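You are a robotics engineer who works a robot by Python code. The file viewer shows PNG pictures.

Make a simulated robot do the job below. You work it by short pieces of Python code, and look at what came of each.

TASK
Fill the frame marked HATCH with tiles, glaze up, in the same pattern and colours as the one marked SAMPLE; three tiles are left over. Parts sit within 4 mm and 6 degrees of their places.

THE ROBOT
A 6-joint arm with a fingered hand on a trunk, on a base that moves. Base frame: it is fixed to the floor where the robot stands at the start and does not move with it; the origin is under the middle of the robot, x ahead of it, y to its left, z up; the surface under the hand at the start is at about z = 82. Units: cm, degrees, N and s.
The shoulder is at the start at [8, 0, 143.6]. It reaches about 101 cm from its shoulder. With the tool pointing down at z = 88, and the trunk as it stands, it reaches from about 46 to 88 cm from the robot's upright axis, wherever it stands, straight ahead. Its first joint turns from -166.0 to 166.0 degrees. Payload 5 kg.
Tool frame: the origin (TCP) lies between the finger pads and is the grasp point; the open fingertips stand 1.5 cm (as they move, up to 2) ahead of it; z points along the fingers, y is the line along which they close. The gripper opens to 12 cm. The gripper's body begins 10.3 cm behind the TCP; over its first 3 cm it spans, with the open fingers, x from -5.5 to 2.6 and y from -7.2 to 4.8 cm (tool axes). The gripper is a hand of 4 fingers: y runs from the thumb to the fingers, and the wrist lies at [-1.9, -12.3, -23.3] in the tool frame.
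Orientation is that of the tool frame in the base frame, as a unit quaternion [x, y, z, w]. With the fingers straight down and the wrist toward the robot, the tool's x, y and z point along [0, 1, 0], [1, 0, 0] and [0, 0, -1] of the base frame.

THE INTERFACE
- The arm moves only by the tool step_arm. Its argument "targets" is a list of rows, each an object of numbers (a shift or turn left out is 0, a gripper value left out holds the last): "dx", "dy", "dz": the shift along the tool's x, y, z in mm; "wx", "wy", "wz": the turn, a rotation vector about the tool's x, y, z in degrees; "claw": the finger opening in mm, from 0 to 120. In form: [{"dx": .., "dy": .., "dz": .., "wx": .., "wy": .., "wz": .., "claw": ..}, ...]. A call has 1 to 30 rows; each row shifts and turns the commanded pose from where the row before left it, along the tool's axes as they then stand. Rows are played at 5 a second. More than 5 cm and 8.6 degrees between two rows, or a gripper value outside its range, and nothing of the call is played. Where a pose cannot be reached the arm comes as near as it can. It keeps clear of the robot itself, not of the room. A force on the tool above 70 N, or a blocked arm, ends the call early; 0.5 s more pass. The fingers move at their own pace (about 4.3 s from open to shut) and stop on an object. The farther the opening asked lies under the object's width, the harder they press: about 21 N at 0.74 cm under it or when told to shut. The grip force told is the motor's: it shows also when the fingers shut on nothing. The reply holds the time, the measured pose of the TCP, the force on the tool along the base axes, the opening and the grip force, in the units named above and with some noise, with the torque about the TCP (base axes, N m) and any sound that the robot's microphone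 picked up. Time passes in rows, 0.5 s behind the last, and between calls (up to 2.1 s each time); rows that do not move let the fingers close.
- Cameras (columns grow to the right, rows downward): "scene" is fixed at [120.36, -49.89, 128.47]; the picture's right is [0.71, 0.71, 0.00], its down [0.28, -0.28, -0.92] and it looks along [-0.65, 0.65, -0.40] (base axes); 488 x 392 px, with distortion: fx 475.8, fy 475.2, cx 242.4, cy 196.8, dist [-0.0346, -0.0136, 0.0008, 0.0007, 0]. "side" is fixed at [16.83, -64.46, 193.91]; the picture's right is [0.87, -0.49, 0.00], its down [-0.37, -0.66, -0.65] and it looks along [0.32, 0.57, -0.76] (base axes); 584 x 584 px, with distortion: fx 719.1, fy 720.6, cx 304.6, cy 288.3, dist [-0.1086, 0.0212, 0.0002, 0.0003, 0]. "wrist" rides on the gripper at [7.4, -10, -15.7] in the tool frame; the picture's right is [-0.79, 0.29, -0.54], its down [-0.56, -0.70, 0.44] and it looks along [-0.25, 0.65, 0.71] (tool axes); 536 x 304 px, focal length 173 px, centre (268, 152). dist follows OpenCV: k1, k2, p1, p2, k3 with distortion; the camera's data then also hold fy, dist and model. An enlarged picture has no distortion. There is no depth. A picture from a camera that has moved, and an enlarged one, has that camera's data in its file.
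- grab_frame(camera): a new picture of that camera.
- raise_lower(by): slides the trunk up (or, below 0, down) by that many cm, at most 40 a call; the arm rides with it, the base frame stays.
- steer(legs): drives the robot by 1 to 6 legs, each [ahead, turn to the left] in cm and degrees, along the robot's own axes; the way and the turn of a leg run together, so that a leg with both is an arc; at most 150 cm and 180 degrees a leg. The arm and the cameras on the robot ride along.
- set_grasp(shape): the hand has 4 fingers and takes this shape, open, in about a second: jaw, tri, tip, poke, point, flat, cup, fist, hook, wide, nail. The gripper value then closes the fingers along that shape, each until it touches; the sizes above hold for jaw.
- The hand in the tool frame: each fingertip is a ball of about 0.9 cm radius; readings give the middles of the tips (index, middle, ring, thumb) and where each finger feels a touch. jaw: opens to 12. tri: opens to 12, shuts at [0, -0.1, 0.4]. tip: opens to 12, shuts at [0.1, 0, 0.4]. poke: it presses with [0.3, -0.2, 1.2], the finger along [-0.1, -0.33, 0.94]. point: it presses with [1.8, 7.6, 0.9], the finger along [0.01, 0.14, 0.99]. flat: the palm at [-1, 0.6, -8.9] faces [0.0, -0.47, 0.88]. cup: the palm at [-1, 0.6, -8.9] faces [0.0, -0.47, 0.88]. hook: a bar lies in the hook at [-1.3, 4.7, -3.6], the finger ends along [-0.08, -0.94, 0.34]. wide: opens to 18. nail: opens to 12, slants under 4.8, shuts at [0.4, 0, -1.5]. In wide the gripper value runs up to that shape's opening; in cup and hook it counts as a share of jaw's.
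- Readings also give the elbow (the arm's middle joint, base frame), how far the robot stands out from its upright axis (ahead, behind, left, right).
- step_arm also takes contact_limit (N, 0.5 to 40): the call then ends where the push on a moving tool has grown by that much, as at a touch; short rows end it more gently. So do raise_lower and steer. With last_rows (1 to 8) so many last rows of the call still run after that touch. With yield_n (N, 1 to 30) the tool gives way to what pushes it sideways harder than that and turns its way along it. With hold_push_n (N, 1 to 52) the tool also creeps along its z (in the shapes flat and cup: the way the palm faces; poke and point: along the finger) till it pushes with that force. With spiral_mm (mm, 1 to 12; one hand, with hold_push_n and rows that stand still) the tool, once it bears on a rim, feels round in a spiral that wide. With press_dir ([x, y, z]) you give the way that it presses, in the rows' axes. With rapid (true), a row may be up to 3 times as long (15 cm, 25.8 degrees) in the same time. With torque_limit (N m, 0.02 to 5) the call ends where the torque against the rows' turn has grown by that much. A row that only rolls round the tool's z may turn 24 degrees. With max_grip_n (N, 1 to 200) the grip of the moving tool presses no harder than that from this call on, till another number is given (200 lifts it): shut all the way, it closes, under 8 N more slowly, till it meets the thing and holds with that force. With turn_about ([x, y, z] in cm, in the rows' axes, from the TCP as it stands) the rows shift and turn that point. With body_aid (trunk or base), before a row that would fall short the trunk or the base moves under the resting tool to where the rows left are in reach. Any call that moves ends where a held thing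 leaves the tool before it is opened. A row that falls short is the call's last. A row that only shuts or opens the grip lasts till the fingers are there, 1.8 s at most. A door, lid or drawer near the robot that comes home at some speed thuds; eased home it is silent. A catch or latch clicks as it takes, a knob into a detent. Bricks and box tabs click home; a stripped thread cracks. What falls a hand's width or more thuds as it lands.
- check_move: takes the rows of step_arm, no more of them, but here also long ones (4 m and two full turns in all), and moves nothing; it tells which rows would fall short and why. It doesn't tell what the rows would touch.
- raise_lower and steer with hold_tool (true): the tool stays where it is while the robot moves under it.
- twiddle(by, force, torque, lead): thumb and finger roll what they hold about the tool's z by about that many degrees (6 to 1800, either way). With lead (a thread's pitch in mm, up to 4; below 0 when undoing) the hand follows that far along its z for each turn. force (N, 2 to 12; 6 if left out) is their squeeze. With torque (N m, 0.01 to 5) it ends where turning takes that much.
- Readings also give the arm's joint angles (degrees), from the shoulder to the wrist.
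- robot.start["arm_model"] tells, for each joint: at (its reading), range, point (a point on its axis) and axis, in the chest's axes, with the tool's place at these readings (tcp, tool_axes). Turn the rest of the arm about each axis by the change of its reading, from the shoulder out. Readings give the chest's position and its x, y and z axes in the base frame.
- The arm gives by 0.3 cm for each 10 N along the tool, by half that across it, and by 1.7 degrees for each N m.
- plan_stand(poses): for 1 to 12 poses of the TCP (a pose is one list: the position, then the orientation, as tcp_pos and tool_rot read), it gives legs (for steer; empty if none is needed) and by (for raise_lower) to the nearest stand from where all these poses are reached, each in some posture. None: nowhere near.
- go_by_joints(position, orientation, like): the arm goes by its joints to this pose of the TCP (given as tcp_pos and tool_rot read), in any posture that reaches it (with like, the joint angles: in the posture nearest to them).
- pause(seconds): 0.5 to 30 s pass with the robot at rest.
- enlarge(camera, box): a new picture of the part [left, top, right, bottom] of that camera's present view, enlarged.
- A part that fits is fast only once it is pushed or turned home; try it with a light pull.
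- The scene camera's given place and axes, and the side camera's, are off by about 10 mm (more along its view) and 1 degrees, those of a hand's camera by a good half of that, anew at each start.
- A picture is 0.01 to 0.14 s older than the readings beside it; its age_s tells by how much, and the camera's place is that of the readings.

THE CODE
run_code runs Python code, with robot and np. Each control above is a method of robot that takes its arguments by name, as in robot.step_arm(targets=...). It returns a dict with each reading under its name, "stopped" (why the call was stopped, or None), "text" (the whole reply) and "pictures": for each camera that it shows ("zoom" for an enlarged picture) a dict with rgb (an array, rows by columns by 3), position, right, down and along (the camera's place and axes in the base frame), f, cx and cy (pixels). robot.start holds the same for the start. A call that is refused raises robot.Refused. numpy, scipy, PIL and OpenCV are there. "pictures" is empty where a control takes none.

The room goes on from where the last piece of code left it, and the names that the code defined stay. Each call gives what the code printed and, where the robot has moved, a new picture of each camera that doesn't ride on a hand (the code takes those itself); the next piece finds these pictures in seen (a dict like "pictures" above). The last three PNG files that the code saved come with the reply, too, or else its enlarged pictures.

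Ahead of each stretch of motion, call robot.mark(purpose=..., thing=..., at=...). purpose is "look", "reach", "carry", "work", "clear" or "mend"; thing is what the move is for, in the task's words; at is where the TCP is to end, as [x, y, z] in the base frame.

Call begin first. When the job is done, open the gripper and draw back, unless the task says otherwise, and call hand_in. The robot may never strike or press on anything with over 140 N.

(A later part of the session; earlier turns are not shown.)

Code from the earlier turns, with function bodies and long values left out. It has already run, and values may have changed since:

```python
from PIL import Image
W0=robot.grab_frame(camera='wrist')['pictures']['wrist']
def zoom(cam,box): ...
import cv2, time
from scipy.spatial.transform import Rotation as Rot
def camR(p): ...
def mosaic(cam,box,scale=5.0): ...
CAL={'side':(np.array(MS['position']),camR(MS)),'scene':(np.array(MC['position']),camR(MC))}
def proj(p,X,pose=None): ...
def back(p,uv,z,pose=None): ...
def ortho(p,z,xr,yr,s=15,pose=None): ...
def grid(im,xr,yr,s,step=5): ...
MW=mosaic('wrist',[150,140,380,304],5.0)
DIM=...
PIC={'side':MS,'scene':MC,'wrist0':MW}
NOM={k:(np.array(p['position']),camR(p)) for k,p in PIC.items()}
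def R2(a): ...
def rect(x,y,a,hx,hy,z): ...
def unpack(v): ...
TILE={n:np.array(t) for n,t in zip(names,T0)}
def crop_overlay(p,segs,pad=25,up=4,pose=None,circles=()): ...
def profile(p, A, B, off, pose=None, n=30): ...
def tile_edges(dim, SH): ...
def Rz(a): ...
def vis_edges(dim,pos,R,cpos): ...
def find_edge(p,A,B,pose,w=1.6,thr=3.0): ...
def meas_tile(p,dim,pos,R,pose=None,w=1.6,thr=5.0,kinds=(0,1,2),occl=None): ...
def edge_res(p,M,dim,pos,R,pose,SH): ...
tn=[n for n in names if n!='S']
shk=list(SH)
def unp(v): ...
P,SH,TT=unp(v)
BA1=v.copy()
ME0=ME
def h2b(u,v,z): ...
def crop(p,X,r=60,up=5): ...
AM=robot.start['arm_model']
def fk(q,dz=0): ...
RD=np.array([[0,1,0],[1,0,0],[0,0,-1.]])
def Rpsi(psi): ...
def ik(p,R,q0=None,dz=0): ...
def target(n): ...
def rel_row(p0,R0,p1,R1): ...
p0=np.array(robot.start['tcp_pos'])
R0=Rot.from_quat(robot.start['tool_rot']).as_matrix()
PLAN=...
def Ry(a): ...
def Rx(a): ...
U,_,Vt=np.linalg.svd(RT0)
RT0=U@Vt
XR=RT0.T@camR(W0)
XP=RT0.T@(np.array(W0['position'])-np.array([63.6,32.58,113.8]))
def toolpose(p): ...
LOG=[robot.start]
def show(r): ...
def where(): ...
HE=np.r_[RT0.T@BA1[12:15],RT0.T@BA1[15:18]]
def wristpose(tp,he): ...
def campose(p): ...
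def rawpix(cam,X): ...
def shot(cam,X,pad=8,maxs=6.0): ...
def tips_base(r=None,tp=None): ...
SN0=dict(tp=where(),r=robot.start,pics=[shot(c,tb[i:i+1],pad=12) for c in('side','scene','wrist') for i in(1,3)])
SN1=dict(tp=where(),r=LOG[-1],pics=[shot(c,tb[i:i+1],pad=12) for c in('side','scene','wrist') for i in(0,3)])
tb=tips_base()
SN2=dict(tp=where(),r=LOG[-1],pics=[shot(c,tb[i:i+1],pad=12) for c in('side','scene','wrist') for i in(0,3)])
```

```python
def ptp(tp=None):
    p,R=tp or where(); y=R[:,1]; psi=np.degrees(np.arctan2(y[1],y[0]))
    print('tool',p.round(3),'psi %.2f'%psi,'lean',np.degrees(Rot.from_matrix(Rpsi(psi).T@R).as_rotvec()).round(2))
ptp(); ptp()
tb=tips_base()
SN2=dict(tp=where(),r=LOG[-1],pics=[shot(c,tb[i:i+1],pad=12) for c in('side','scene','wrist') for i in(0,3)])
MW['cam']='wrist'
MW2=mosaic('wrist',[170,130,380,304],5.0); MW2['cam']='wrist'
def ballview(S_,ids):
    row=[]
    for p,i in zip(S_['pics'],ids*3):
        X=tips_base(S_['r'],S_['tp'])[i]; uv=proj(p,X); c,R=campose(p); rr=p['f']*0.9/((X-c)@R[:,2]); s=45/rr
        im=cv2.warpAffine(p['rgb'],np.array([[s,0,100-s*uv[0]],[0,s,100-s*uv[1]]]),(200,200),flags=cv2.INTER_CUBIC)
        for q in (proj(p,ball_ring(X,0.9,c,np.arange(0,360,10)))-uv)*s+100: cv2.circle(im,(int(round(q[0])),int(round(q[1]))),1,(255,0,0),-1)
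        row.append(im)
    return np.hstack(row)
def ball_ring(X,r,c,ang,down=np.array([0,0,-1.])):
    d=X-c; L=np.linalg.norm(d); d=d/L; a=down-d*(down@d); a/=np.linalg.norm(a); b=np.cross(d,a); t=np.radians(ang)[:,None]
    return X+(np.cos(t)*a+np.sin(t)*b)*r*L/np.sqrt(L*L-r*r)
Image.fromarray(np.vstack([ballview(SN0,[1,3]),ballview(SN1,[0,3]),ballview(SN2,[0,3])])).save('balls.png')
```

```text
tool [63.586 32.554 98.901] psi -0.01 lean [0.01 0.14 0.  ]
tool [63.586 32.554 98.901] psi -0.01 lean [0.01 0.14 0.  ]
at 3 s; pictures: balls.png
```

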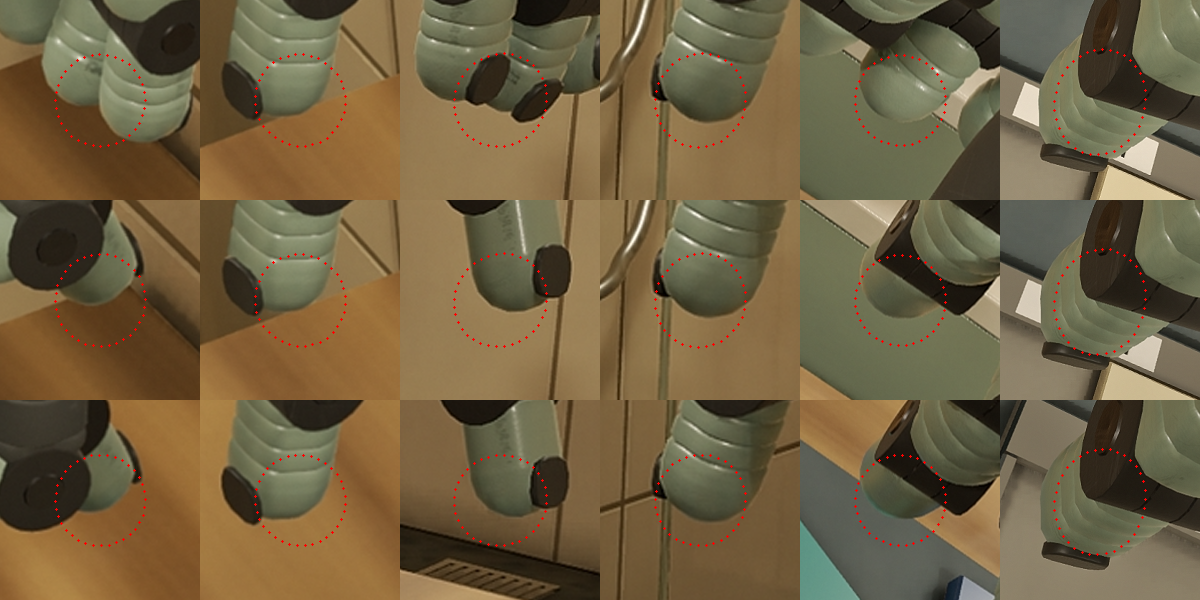

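```python
def solve(PAR,blocks,free=None,iters=6,verbose=True):
    keys=[k for k in PAR if (free is None or k in free) and any(k in b[0] for b in blocks)]
    off=dict(zip(keys,np.cumsum([0]+[len(PAR[k]) for k in keys]))); N=sum(len(PAR[k]) for k in keys)
    for it in range(iters):
        Hh=np.eye(N)*1e-6; g=np.zeros(N); allr=[]
        for ks,f,rob in blocks:
            a=[PAR[k] for k in ks]; r=f(*a); w=1/(1+(r/2.5)**2) if rob and it>0 else (1/np.sqrt(1+(r/5)**2) if rob else np.ones(len(r)))
            J=[];idx=[]
            for j,k in enumerate(ks):
                if k not in off: continue
                for m in range(len(a[j])):
                    b=list(a); b[j]=a[j].copy(); b[j][m]+=1e-4; J.append((f(*b)-r)/1e-4); idx.append(off[k]+m)
            allr.append(r)
            if not idx: continue
            J=np.array(J); Hh[np.ix_(idx,idx)]+=(J*w)@J.T; g[idx]+=(J*w)@r
        d=-np.linalg.solve(Hh,g)
        for k in keys: PAR[k]=PAR[k]+d[off[k]:off[k]+len(PAR[k])]
    sd=np.sqrt(np.diag(np.linalg.inv(Hh))); allr=np.concatenate(allr)
    if verbose: print('n',len(allr),'mad',round(1.48*np.median(abs(allr)),2),'step',abs(d).max().round(4))
    return {k:sd[off[k]:off[k]+len(PAR[k])] for k in keys}
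PAR=dict(side=BA1[:6].copy(),scene=BA1[6:12].copy(),wrist=HE.copy(),shape=np.array([SH[k] for k in shk]),rad=np.array([.86,.96]),pp_side=np.zeros(2),pp_scene=np.zeros(2),pp_wrist=np.zeros(2))
for n in tn: PAR['t_'+n]=TILE[n].copy()
def cpose(p,v):
    c=p['cam']
    if c=='wrist':
        if 'tp' not in p: p['tp']=toolpose(p)
        return wristpose(p['tp'],v)
    return NOM[c][0]+v[:3],Rot.from_rotvec(np.radians(v[3:])).as_matrix()@NOM[c][1]
def lite(p): return {k:v for k,v in p.items() if k not in('rgb','f32')}
def tile_block(p,key,dim,lev,M,sig=0.5):
    p=lite(p)
    def f(cv,sh,t):
        S_=dict(zip(shk,sh)); return edge_res(p,M,dim,np.r_[t[:2],S_[lev]],Rz(t[2]),cpose(p,cv),S_)/sig
    return ([p['cam'],'shape',key],f,True)
def ball_block(p,X,pts,k,sig=0.04):
    p=lite(p); D=np.c_[(pts-[p['cx'],p['cy']])/p['f'],np.ones(len(pts))]; D/=np.linalg.norm(D,axis=1)[:,None]
    def f(cv,rad):
        c,R=cpose(p,cv); return (np.linalg.norm(np.cross(D@R.T,X-c),axis=1)-rad[k])/sig
    return ([p['cam'],'rad'],f,True)
def ball_pts(p,X,r,a0,a1,shift=(0,0),w=0.12):
    c,R=campose(p); ring=proj(p,ball_ring(X,r,c,np.arange(0,360,8.)))+shift; uv=proj(p,X)+shift
    if 'f32' not in p: p['f32']=np.sqrt(p['rgb'].astype(np.float32)+8)*16
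    out=[]
    for q in ring:
        d=q-uv; L=np.linalg.norm(d); d/=L; an=np.degrees(np.arctan2(d[1],d[0]))
        if (an-a0)%360>a1-a0: continue
        off=np.arange(-w*L/r-.5,w*L/r+.51,.25); t=np.array([-d[1],d[0]])
        Q=(q+off[None,:,None]*d+np.linspace(-1.5,1.5,5)[:,None,None]*t).astype(np.float32)
        pr=cv2.remap(p['f32'],Q[...,0],Q[...,1],cv2.INTER_CUBIC).mean(0); g=pr[4:]-pr[:-4]
        g=np.linalg.norm(g-0.5*g.mean(1,keepdims=True),axis=1); i=g.argmax()
        if 0<i<len(g)-1 and g[i]>4: out.append(q+off[2+i]*d)
    return np.array(out).reshape(-1,2)
PRI=[(['side'],lambda v:v/np.array([.8]*3+[.7]*3),False),(['scene'],lambda v:v/np.array([.8]*3+[.7]*3),False),(['wrist'],lambda v:v/np.array([.45]*3+[.4]*3),False)]
BL=[tile_block(PIC[c],'t_'+n,DIM[n],'zc' if n=='C' else 'zt',M) for (c,n),M in ME0.items() if len(M)]
BB=[]; th=[]
for S_,k,i,cen,ar in [(SN0,1,3,(83,68),(10,100)),(SN0,3,3,(112,73),(25,140)),(SN0,4,1,(105,80),(45,200)),
   (SN2,0,0,(90,70),(10,120)),(SN2,1,3,(82,70),(10,100)),(SN2,2,0,(117,73),(75,170)),(SN2,3,3,(112,73),(25,140)),(SN2,4,0,(105,75),(60,190)),(SN2,5,3,(92,108),(145,195))]:
    p=S_['pics'][k]; X=tips_base(S_['r'],S_['tp'])[i]; c,R=campose(p); rr=p['f']*0.9/((X-c)@R[:,2]); s_=45/rr; uv=proj(p,X)
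    pts=ball_pts(p,X,PAR['rad'][int(i==3)],*ar,shift=(np.array(cen)-100)/s_); BB.append(ball_block(p,X,pts,int(i==3))); th.append((p,X,pts,int(i==3)))
def sync():
    global HE,SH
    for c in('side','scene'): CAL[c]=cpose({'cam':c},PAR[c])
    HE=PAR['wrist']; SH=dict(zip(shk,PAR['shape']))
    for n in tn: TILE[n]=PAR['t_'+n]
def report(sd,ks=('side','scene','wrist','shape','rad','t_C','t_bA')):
    for k in ks: print(k,PAR[k].round(3),'+-',sd[k].round(3))
sd=solve(PAR,PRI+BL+[(a,b,False) for a,b,_ in BB],iters=3); sync(); report(sd)
def ballsheet(th):
    row=[]
    for p,X,pts,k in th:
        uv=proj(p,X); c,R=campose(p); s=70/(p['f']*0.9/((X-c)@R[:,2]))
        im=cv2.warpAffine(p['rgb'],np.array([[s,0,120-s*uv[0]],[0,s,120-s*uv[1]]]),(240,240),flags=cv2.INTER_CUBIC)
        for q in (proj(p,ball_ring(X,PAR['rad'][k],c,np.arange(0,360,10)))-uv)*s+120: cv2.circle(im,(int(round(q[0])),int(round(q[1]))),1,(255,0,0),-1)
        for q in (pts-uv)*s+120: cv2.circle(im,(int(round(q[0])),int(round(q[1]))),1,(0,255,255),-1)
        row.append(im)
    while len(row)%5: row.append(np.zeros_like(row[0]))
    Image.fromarray(np.vstack([np.hstack(row[i:i+5]) for i in range(0,len(row),5)])).save('balls.png')
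ballsheet(th)
def top_segs(dim,pos,R):
    return [(pos+R@e[2],pos+R@e[3]) for e in tile_edges(dim,SH)[:4]]
segs=sum([top_segs(DIM[n],np.r_[TILE[n][:2],SH['zc' if n=='C' else 'zt']],Rz(TILE[n][2])) for n in ['bA','y','G','bB','xt','Y','C']],[])
Image.fromarray(crop_overlay(MW2,segs,up=2)).save('ov.png')
```

```text
n 1432 mad 0.41 step 0.0533
side [ 0.508 -0.413  0.004  0.462 -0.024 -0.42 ] +- [0.142 0.113 0.098 0.027 0.028 0.082]
scene [-0.088  1.314 -1.058 -0.283  0.196  0.832] +- [0.14  0.091 0.04  0.013 0.016 0.085]
wrist [-0.678  0.287  0.882 -0.188 -0.139 -0.396] +- [0.025 0.034 0.044 0.042 0.033 0.088]
shape [83.891 84.5    3.013  0.083  0.076  0.128  0.856] +- [0.025 0.024 0.003 0.005 0.002 0.002 0.003]
rad [0.861 1.01 ] +- [0.02  0.018]
t_C [56.697 12.668  1.779] +- [0.03  0.022 0.107]
t_bA [ 80.934  36.303 -15.807] +- [0.019 0.037 0.163]
at 3 s; pictures: balls.png, ov.png
```

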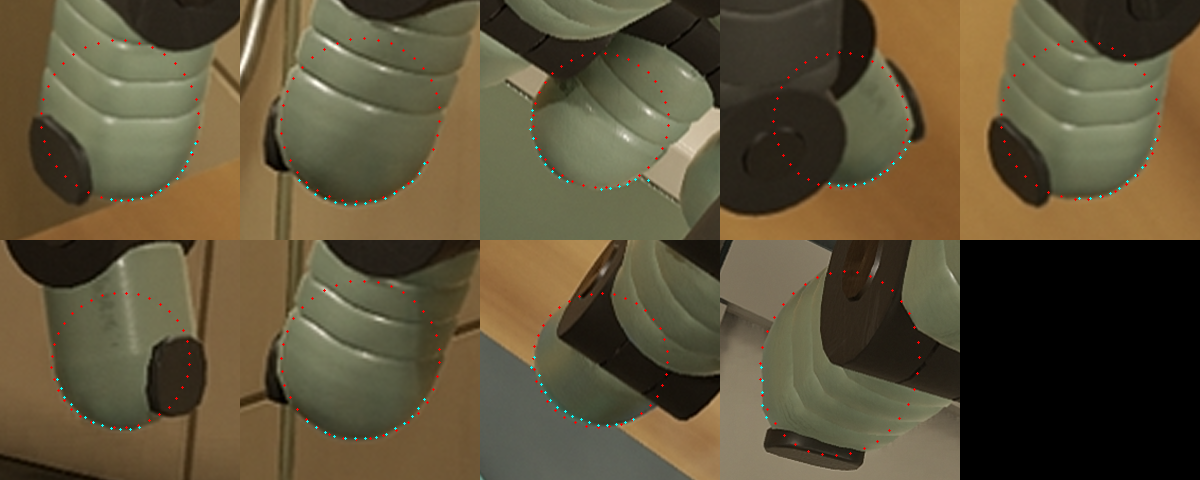

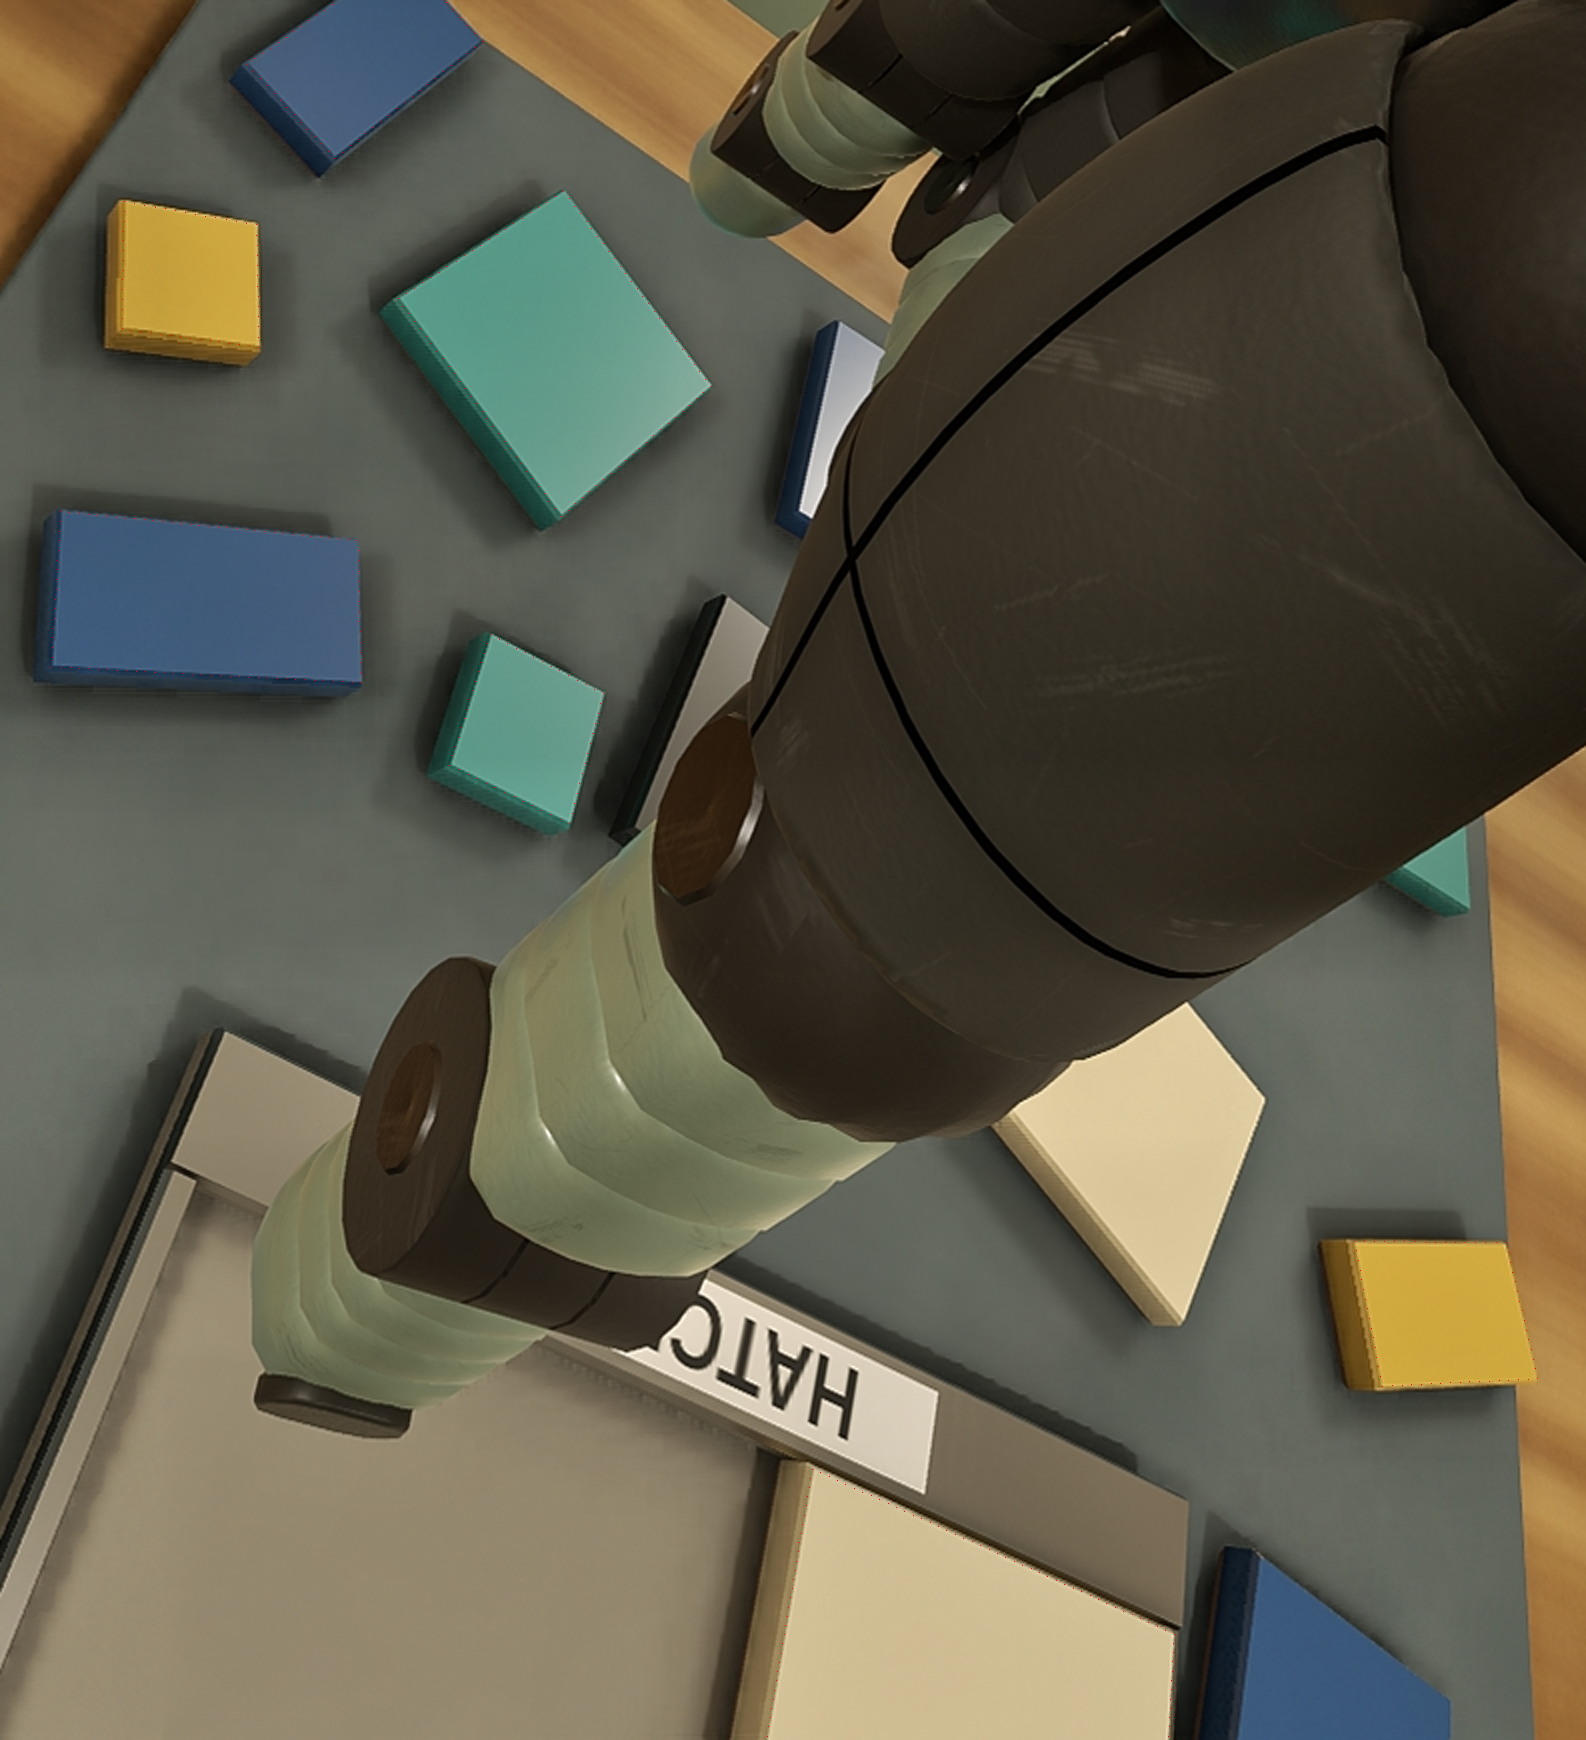

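```python
def add_view(p,ns,w=2.0,sig=0.6):
    for n in ns:
        lev='zc' if n in LAID else 'zt'
        M=meas_tile(p,DIM[n],np.r_[TILE[n][:2],SH[lev]],Rz(TILE[n][2]),w=w,kinds=(0,1) if n in LAID else (0,1,2))
        if len(M)>5: BL.append(tile_block(p,KEY[n],DIM[n],lev,M,sig)); print(p['cam'],n,len(M),'rms px',np.sqrt((M[:,7]**2).mean()).round(2),end='; ')
    print()
LAID={'C':'C'}; KEY={n:'t_'+n for n in tn}
def sync():
    global HE,SH
    for c in('side','scene'): CAL[c]=cpose({'cam':c},PAR[c])
    HE=PAR['wrist']; SH=dict(zip(shk,PAR['shape']))
    for n in tn: TILE[n]=PAR[KEY[n]]
add_view(MW2,['bA','y','G','bB','xt','Y','C'])
sd=solve(PAR,PRI+BL+BB,iters=3); sync(); report(sd)
CMD=[np.array([63.6,32.58,98.8]),RD.copy()]; CMD=list(where())
from scipy.spatial.transform import Slerp
def rows_for(poses,claw=None):
    rows=[]; p,R=CMD
    for i,(q,Q) in enumerate(poses):
        r=rel_row(p,R,q,Q); p,R=q,Q
        c=claw[i] if isinstance(claw,(list,np.ndarray)) else claw
        if c is not None: r['claw']=float(c)
        rows.append(r)
    return rows
def play(poses,claw=None,quiet=False,**kw):
    rows=rows_for(poses,claw); r=robot.step_arm(targets=rows,**kw); LOG.append(r)
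    CMD[:]=[np.array(poses[-1][0]),np.array(poses[-1][1])]
    w=where()
    print('stopped:',r['stopped'],'| F',r['wrist_force'],'width',r['width'],'grip',r['gripper_force'],'tips',r['fingertips'][0],r['fingertips'][3])
    ex=[k for k in r if k not in robot.start]
    for k in ex: print('  ',k,':',r[k])
    print('  pose-cmd',(w[0]-CMD[0]).round(3),np.degrees(Rot.from_matrix(w[1]@CMD[1].T).as_rotvec()).round(2),end=' '); ptp(w)
    if r['stopped']: CMD[:]=list(w)
    return r
def path(p1,R1,up0=0,up1=0,n=None,vmax=3.8,wmax=7.5,start=None):
    p0,R0=start or CMD; p1=np.array(p1,float)
    C=np.array([p0,p0+[0,0,up0] if up0 else p0+(p1-p0)/3,p1+[0,0,up1] if up1 else p1-(p1-p0)/3,p1])
    t=np.linspace(0,1,400)[:,None]; B=(1-t)**3*C[0]+3*t*(1-t)**2*C[1]+3*t*t*(1-t)*C[2]+t**3*C[3]
    s=np.r_[0,np.cumsum(np.linalg.norm(np.diff(B,axis=0),axis=1))]+t[:,0]*1e-6
    w=Rot.from_matrix(R0.T@R1).as_rotvec(); N=n or 2
    while True:
        u=(np.arange(N)+.5)/N; vel=np.minimum(1,np.minimum(u,1-u)/0.28); f=np.cumsum(vel)/vel.sum()
        if vel.max()/vel.sum()*s[-1]<=vmax and vel.max()/vel.sum()*np.degrees(np.linalg.norm(w))<=wmax: break
        N+=1
    return [(np.array([np.interp(x*s[-1],s,B[:,k]) for k in range(3)]),R0@Rot.from_rotvec(w*x).as_matrix()) for x in f]
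def ok(poses):
    t=robot.check_move(targets=rows_for(poses))['text']
    if not t.startswith('every row'): raise Exception(t)
ps=path(np.r_[TILE['bA'][:2],SH['zt']+1.35+1.2],Rpsi(TILE['bA'][2]),up1=4,n=10)
ok(ps+[(ps[-1][0]-[0,0,2.3],ps[-1][1])])
robot.mark(purpose='reach',thing='blue oblong tile',at=[80.9,36.3,84.3])
r=play(ps,claw=70)
def look(X=None,pads=(22,22,30),size=600):
    X=tips_base()[[0,3]] if X is None else X
    ps=[shot(c,X,pad=pd) for c,pd in zip(('side','scene','wrist'),pads)]
    return ps
def sheet(ps,segs=(),name='look.png'):
    ims=[]
    for p in ps:
        s=1.0 if p['cam']=='side' else (584/392 if p['cam']=='scene' else 2.0)
        im=cv2.resize(p['rgb'],None,fx=s,fy=s,interpolation=cv2.INTER_CUBIC)
        for A,B in segs:
            a,b=(proj(p,np.array([A,B]))+.5)*s-.5
            for t in np.linspace(0,1,max(2,min(200,int(np.linalg.norm(b-a)/6)))):
                q=np.round(a+(b-a)*t).astype(int)
                if 0<=q[1]<im.shape[0] and 0<=q[0]<im.shape[1]: im[q[1],q[0]]=(255,0,0)
        ims.append(im)
    top=np.hstack(ims[:2])
    if len(ims)>2:
        b=np.zeros((ims[2].shape[0],top.shape[1],3),np.uint8); b[:,:ims[2].shape[1]]=ims[2]; top=np.vstack([top,b])
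    Image.fromarray(top).save(name)
def tpose(n): return np.r_[TILE[n][:2],SH['zc' if n in LAID else 'zt']],Rz(TILE[n][2])
L3=look(np.vstack([tips_base()[[0,3]],tpose('bA')[0]])); SN3=dict(tp=where(),r=r)
sheet(L3,sum([top_segs(DIM[n],*tpose(n)) for n in('bA','y','G')],[]))
```

```text
wrist bA 18 rms px 0.76; wrist y 24 rms px 0.65; wrist G 30 rms px 0.95; wrist bB 34 rms px 0.83; wrist xt 23 rms px 0.86; wrist Y 17 rms px 0.36; wrist C 13 rms px 0.57; 
n 1591 mad 0.42 step 0.0038
side [ 0.374 -0.302 -0.033  0.448 -0.04  -0.505] +- [0.135 0.089 0.09  0.023 0.027 0.074]
scene [-0.195  1.255 -1.069 -0.29   0.199  0.76 ] +- [0.124 0.089 0.037 0.012 0.015 0.078]
wrist [-0.666  0.274  0.954 -0.251 -0.196 -0.34 ] +- [0.02  0.021 0.022 0.019 0.015 0.076]
shape [83.892 84.501  3.013  0.086  0.075  0.128  0.856] +- [0.023 0.023 0.003 0.004 0.002 0.002 0.003]
rad [0.885 1.026] +- [0.016 0.015]
t_C [56.689 12.659  1.689] +- [0.028 0.02  0.098]
t_bA [ 80.953  36.249 -15.881] +- [0.017 0.025 0.15 ]
stopped: None | F [0.0, -0.4, -0.1] width 6.94 grip 0.0 tips [-0.08, 4.42, 0.48] [0.01, -4.52, 0.42]
   joints allow a turn about the tool's z of : [0.0, -70.0]
  pose-cmd [-0.075  0.192 -0.196] [ 0.09  0.23 -0.03] tool [80.878 36.44  86.246] psi -15.91 lean [0.25 0.02 0.  ]
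at 6 s; pictures: scene, side, look.png
```

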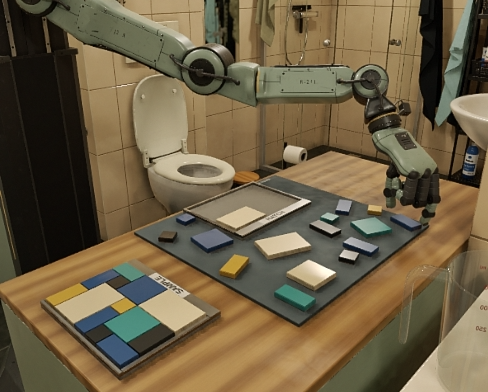

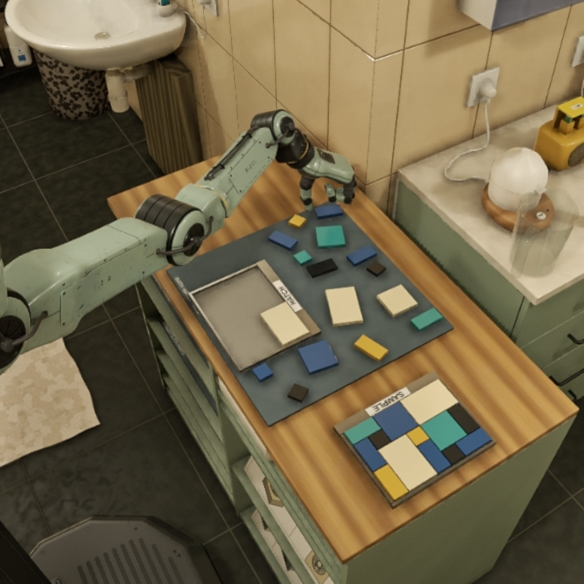

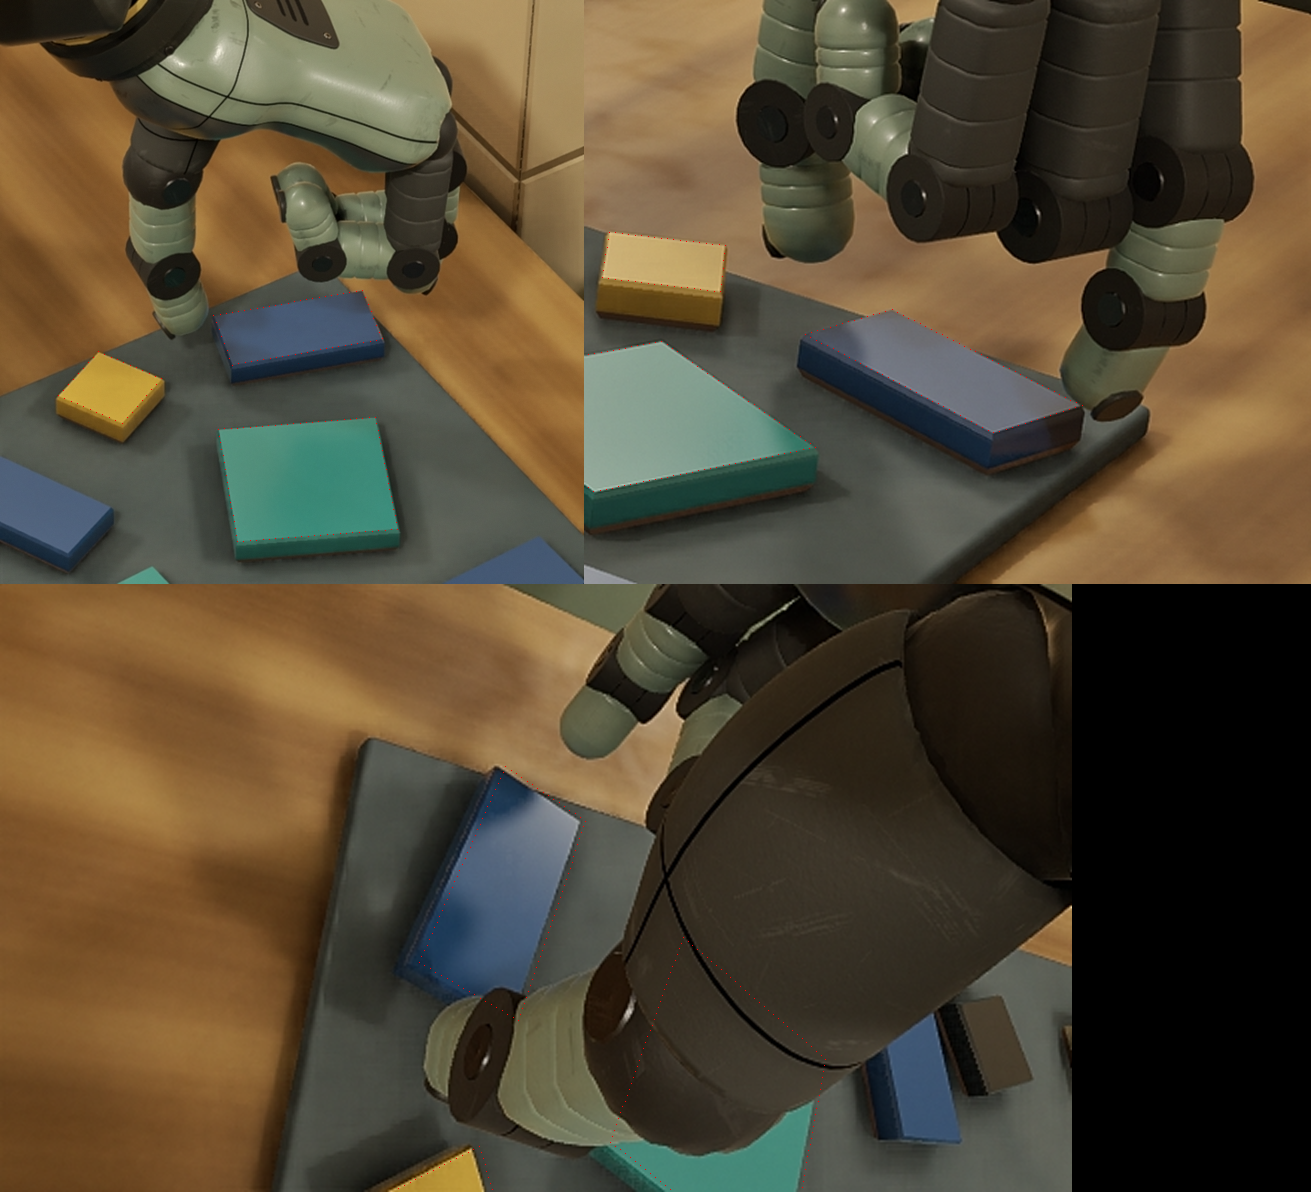

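```python
ptp(); print(LOG[-1]['tcp_pos'],LOG[-1]['chest position'],LOG[-1]['joint angles'])
def corners(n):
    pos,R=tpose(n); X=np.array([a for a,b in top_segs(DIM[n],pos,R)]); return np.vstack([X,X-[0,0,1]])
tb=tips_base(); th=[]
for c,i,ar in [('scene',3,(0,110)),('scene',0,(120,200)),('side',3,(-10,90)),('wrist',0,(40,200))]:
    p=shot(c,tb[i:i+1]); pts=ball_pts(p,tb[i],PAR['rad'][int(i==3)],*ar,w=0.2); BB.append(ball_block(p,tb[i],pts,int(i==3))); th.append((p,tb[i],pts,int(i==3)))
    print(c,i,(BB[-1][1](PAR[c],PAR['rad'])*.04).round(2))
V3={n:shot('wrist',corners(n),pad=4) for n in('bA','bC','kA','y')}
def coarse(p,dim,pos,R,rng=8,kinds=(0,1,2)):
    # best image shift of the model edges
    if 'f32' not in p: p['f32']=np.sqrt(p['rgb'].astype(np.float32)+8)*16
    f=cv2.GaussianBlur(p['f32'],(0,0),0.8); gx=cv2.Sobel(f,-1,1,0)/8; gy=cv2.Sobel(f,-1,0,1)/8
    pose=campose(p); E=tile_edges(dim,SH); P=[];Nn=[]
    for idx in vis_edges(dim,pos,R,pose[0]):
        i,k,A,B,n=E[idx]
        if k not in kinds: continue
        m=int(np.linalg.norm(B-A)*5); uv=proj(p,pos+(A+(B-A)*np.linspace(.05,.95,m)[:,None])@R.T,pose); t=uv[-1]-uv[0]; t/=np.linalg.norm(t)
        P.append(uv); Nn.append(np.tile([-t[1],t[0]],(m,1)))
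    P=np.vstack(P);Nn=np.vstack(Nn); o=np.arange(-rng,rng+.1,.5); S=np.array([(a,b) for a in o for b in o])
    Q=(S[:,None]+P[None]).astype(np.float32)
    g=cv2.remap(gx,Q[...,0],Q[...,1],1)*Nn[None,:,:1]+cv2.remap(gy,Q[...,0],Q[...,1],1)*Nn[None,:,1:]
    sc=np.sqrt(np.linalg.norm(g,axis=-1)).mean(1); return S[sc.argmax()],sc.max()/np.median(sc)
for n,p in V3.items():
    sh,q=coarse(p,DIM[n],*tpose(n)); print(n,p['f'],sh,q)
    p2=dict(p,cx=p['cx']+sh[0],cy=p['cy']+sh[1]); M=meas_tile(p2,DIM[n],*tpose(n),w=1.5); print(len(M))
    BL.append(tile_block(p,KEY[n],DIM[n],'zt',M,0.7))
sd=solve(PAR,PRI+BL+BB,iters=4); sync(); report(sd)
for b in BL[-4:]: print(np.std(b[1](*[PAR[k] for k in b[0]]))*.7)
for b in BB: r_=b[1](*[PAR[k] for k in b[0]])*.04; print(b[0][0],r_.mean().round(3),r_.std().round(3),end='; ')
ballsheet(th)
```

```text
tool [80.878 36.44  86.246] psi -15.91 lean [0.25 0.02 0.  ]
[80.84, 36.32, 86.24] [0.02, 0.12, 128.74] [-31.9, 60.2, 0.0, 32.5, -28.4, -68.7, 52.6]
scene 3 [ 0.03  0.03 -0.03 -0.03 -0.02 -0.01 -0.01  0.01  0.02  0.02  0.03  0.04  0.03  0.03]
scene 0 [ 0.02  0.01  0.   -0.   -0.03 -0.04 -0.04 -0.04 -0.05 -0.08]
side 3 [0.17 0.17 0.18 0.18 0.16 0.16 0.15 0.14 0.11 0.08 0.08 0.08]
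wrist 0 [ 0.07  0.09  0.1   0.1   0.1   0.1   0.11 -0.1  -0.1  -0.1  -0.09 -0.06 -0.04 -0.04 -0.02  0.01  0.02  0.03  0.05  0.06]
bA 835.6 [-6.   0.5] 2.0063082349237136
23
bC 1031.3 [-3.   2.5] 1.881207302227106
16
kA 1042.9 [-2.5  1. ] 2.926960661227465
14
y 919.0 [-8.   2.5] 2.0139681465332027
13
n 1713 mad 0.47 step 0.0024
side [ 1.193 -0.496 -0.065  0.429 -0.034 -0.057] +- [0.073 0.054 0.065 0.021 0.026 0.027]
scene [ 0.361  1.829 -1.07  -0.293  0.206  1.212] +- [0.048 0.039 0.029 0.012 0.014 0.031]
wrist [-0.799  0.256  0.884 -0.193 -0.124 -0.812] +- [0.011 0.012 0.014 0.01  0.013 0.026]
shape [83.96  84.573  3.009  0.089  0.075  0.129  0.856] +- [0.013 0.013 0.003 0.004 0.002 0.002 0.002]
rad [0.834 1.003] +- [0.009 0.01 ]
t_C [56.849 12.636  2.124] +- [0.012 0.012 0.069]
t_bA [ 80.893  36.387 -15.427] +- [0.01  0.008 0.105]
0.34300785369661047
0.21458429176804641
0.48720181509206095
0.35043203383294547
side 0.026 0.012; scene 0.026 0.027; wrist 0.048 0.024; side -0.015 0.039; side 0.005 0.008; scene -0.02 0.026; scene -0.028 0.023; wrist -0.013 0.027; wrist -0.06 0.039; scene -0.04 0.014; scene -0.042 0.019; side 0.04 0.036; wrist 0.036 0.066;
at 6 s; pictures: balls.png
```

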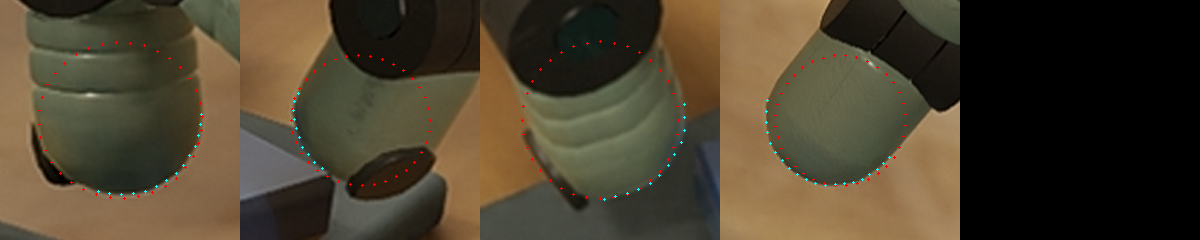

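```python
SNS=[SN0,SN2,SN3]
def tcp_pose(r): return np.array(r['tcp_pos']),Rot.from_quat(r['tool_rot']).as_matrix()
for S_ in SNS:
    a,b=tcp_pose(S_['r']); print('tcp - cam',(a-S_['tp'][0]).round(3),np.degrees(Rot.from_matrix(b@S_['tp'][1].T).as_rotvec()).round(2))
def cellvars(f): return dict(zip(f.__code__.co_freevars,[c.cell_contents for c in f.__closure__]))
def adj(tp,d): return tp[0]+d[:3],Rot.from_rotvec(np.radians(d[3:])).as_matrix()@tp[1]
def tile_block(p,key,dim,lev,M,sig=0.5,sn=None):
    p=lite(p)
    if p['cam']=='wrist':
        tp=toolpose(p)
        def f(cv,sh,t,d):
            S_=dict(zip(shk,sh)); return edge_res(p,M,dim,np.r_[t[:2],S_[lev]],Rz(t[2]),wristpose(adj(tp,d),cv),S_)/sig
        return (['wrist','shape',key,sn],f,True)
    def f(cv,sh,t):
        S_=dict(zip(shk,sh)); return edge_res(p,M,dim,np.r_[t[:2],S_[lev]],Rz(t[2]),cpose(p,cv),S_)/sig
    return ([p['cam'],'shape',key],f,True)
def ball_block2(cam,tp,x,D,k,sn,sig=0.04):
    def f(cv,rad,d):
        t=adj(tp,d); c,R=wristpose(t,cv) if cam=='wrist' else cpose({'cam':cam},cv)
        return (np.linalg.norm(np.cross(D@R.T,t[0]+t[1]@x-c),axis=1)-rad[k])/sig
    return ([cam,'rad',sn],f,True)
BL2=[]
for b in BL:
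    c=cellvars(b[1]); sn=None
    if c['p']['cam']=='wrist': sn='d%d'%np.argmin([np.linalg.norm(toolpose(c['p'])[0]-S_['tp'][0]) for S_ in SNS])
    BL2.append(tile_block(c['p'],b[0][2],c['dim'],c['lev'],c['M'],c['sig'],sn))
BB2=[]
for b in BB:
    c=cellvars(b[1]); i=np.argmin([abs(c['X'][2]-S_['tp'][0][2]) for S_ in SNS]); tp=SNS[i]['tp']
    BB2.append(ball_block2(b[0][0],tp,tp[1].T@(c['X']-tp[0]),c['D'],c['k'],'d%d'%i))
BL,BB=BL2,BB2
for i in range(3):
    PAR['d%d'%i]=np.zeros(6); PRI.append((['d%d'%i],lambda v:v/np.array([.08]*3+[.12]*3),False))
sd=solve(PAR,PRI+BL+BB,iters=5); sync(); report(sd); report(sd,['d0','d1','d2'])
for b in BB: r_=b[1](*[PAR[k] for k in b[0]])*.04; print(b[0][0],r_.mean().round(3),r_.std().round(3),end='; ')
```

```text
tcp - cam [ 0.16 -0.04 -0.01] [-0.01 -0.01  0.08]
tcp - cam [-0.026 -0.024 -0.071] [-0.14 -0.01  0.09]
tcp - cam [-0.038 -0.12  -0.006] [-0.07 -0.07  0.06]
n 1731 mad 0.41 step 0.0006
side [ 0.329  0.112 -0.468  0.498 -0.047 -0.609] +- [0.174 0.167 0.157 0.023 0.027 0.09 ]
scene [-0.61   1.461 -1.136 -0.29   0.179  0.631] +- [0.165 0.137 0.067 0.012 0.015 0.092]
wrist [-0.702  0.339  0.923 -0.131 -0.105 -0.211] +- [0.026 0.027 0.034 0.071 0.072 0.072]
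shape [83.954 84.566  3.002  0.088  0.074  0.129  0.854] +- [0.051 0.051 0.005 0.004 0.002 0.002 0.003]
rad [0.888 1.012] +- [0.013 0.011]
t_C [56.646 12.789  1.554] +- [0.058 0.058 0.11 ]
t_bA [ 80.874  36.27  -16.004] +- [0.051 0.051 0.137]
d0 [-0.011  0.038 -0.052 -0.002 -0.097 -0.004] +- [0.049 0.049 0.05  0.072 0.068 0.067]
d1 [ 0.01   0.071  0.004 -0.065  0.028  0.034] +- [0.047 0.047 0.047 0.071 0.07  0.068]
d2 [ 0.004 -0.125  0.065  0.113  0.017  0.032] +- [0.05  0.051 0.05  0.072 0.087 0.069]
side -0.005 0.01; scene 0.012 0.008; wrist 0.037 0.039; side 0.01 0.019; side -0.008 0.009; scene -0.008 0.007; scene -0.014 0.018; wrist -0.029 0.035; wrist -0.003 0.03; scene -0.01 0.005; scene -0.026 0.009; side 0.026 0.018; wrist 0.011 0.051;
at 6 s; pictures: none, as the robot has not moved
```

```python
PRI=PRI[:3]+[(['shape'],lambda v:np.array([(v[2]-3.0)/0.002]),False)]
def pose_prior(sn,S_):
    a,b=tcp_pose(S_['r']); m=np.r_[a-S_['tp'][0],np.degrees(Rot.from_matrix(b@S_['tp'][1].T).as_rotvec())]
    return ([sn],lambda v:np.r_[v/np.array([.06]*3+[.08]*3),(v-m)/np.array([.06]*3+[.08]*3)],False)
for i,S_ in enumerate(SNS): PRI.append(pose_prior('d%d'%i,S_))
sd=solve(PAR,PRI+BL+BB,iters=3); sync(); report(sd); report(sd,['d2'])
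cur=adj(SN3['tp'],PAR['d2']); ptp(cur)
TH=1.05
goal=np.r_[TILE['bA'][:2],SH['zt']-TH+1.43+0.05]+Rpsi(TILE['bA'][2])@[0.03,0,0]
print(goal,goal-cur[0])
r=play(path(CMD[0]+goal-cur[0],CMD[1],n=4),contact_limit=3)
r=play([tuple(CMD)]*2,claw=50,max_grip_n=6)
L=look(np.vstack([tips_base()[[0,3]],corners('bA')]),pads=(10,10,12)); sheet(L,top_segs(DIM['bA'],*tpose('bA')))
```

```text
n 1750 mad 0.41 step 0.0047
side [ 0.487  0.046 -0.516  0.501 -0.044 -0.535] +- [0.134 0.105 0.099 0.023 0.026 0.069]
scene [-0.512  1.525 -1.158 -0.289  0.178  0.702] +- [0.117 0.09  0.045 0.012 0.014 0.071]
wrist [-0.727  0.344  0.906 -0.109 -0.049 -0.259] +- [0.019 0.021 0.026 0.046 0.04  0.066]
shape [83.944 84.556  3.001  0.087  0.074  0.129  0.854] +- [0.03  0.03  0.002 0.004 0.002 0.002 0.002]
rad [0.883 1.01 ] +- [0.011 0.011]
t_C [56.688 12.756  1.625] +- [0.037 0.034 0.094]
t_bA [ 80.879  36.263 -15.937] +- [0.028 0.03  0.124]
d2 [ 0.004 -0.13   0.043  0.043 -0.017  0.054] +- [0.027 0.03  0.027 0.04  0.05  0.037]
tool [80.882 36.31  86.29 ] psi -15.86 lean [0.24 0.07 0.  ]
[80.887 36.292 84.374] [ 0.005 -0.018 -1.916]
stopped: None | F [-0.1, 0.0, 0.2] width 6.94 grip 0.1 tips [-0.08, 4.42, 0.48] [0.01, -4.52, 0.42]
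   joints allow a turn about the tool's z of : [0.0, -70.0]
  pose-cmd [0.079 0.094 0.046] [0.16 0.02 0.08] tool [81.036 36.324 84.573] psi -15.80 lean [0.06 0.15 0.  ]
stopped: None | F [0.3, 0.2, 0.1] width 5.44 grip 6.4 tips [-0.11, 3.43, 0.36] [0.03, -3.79, 0.3]
   mean force : [0.05, 0.19, 0.03]
   touch : [[0.01, 2.92, 0.56], None, None, [0.0, -2.98, 0.72]]
   joints allow a turn about the tool's z of : [0.0, -70.0]
  pose-cmd [0.063 0.082 0.014] [0.15 0.05 0.09] tool [81.021 36.312 84.541] psi -15.79 lean [0.08 0.13 0.  ]
at 9 s; pictures: scene, side, look.png
```

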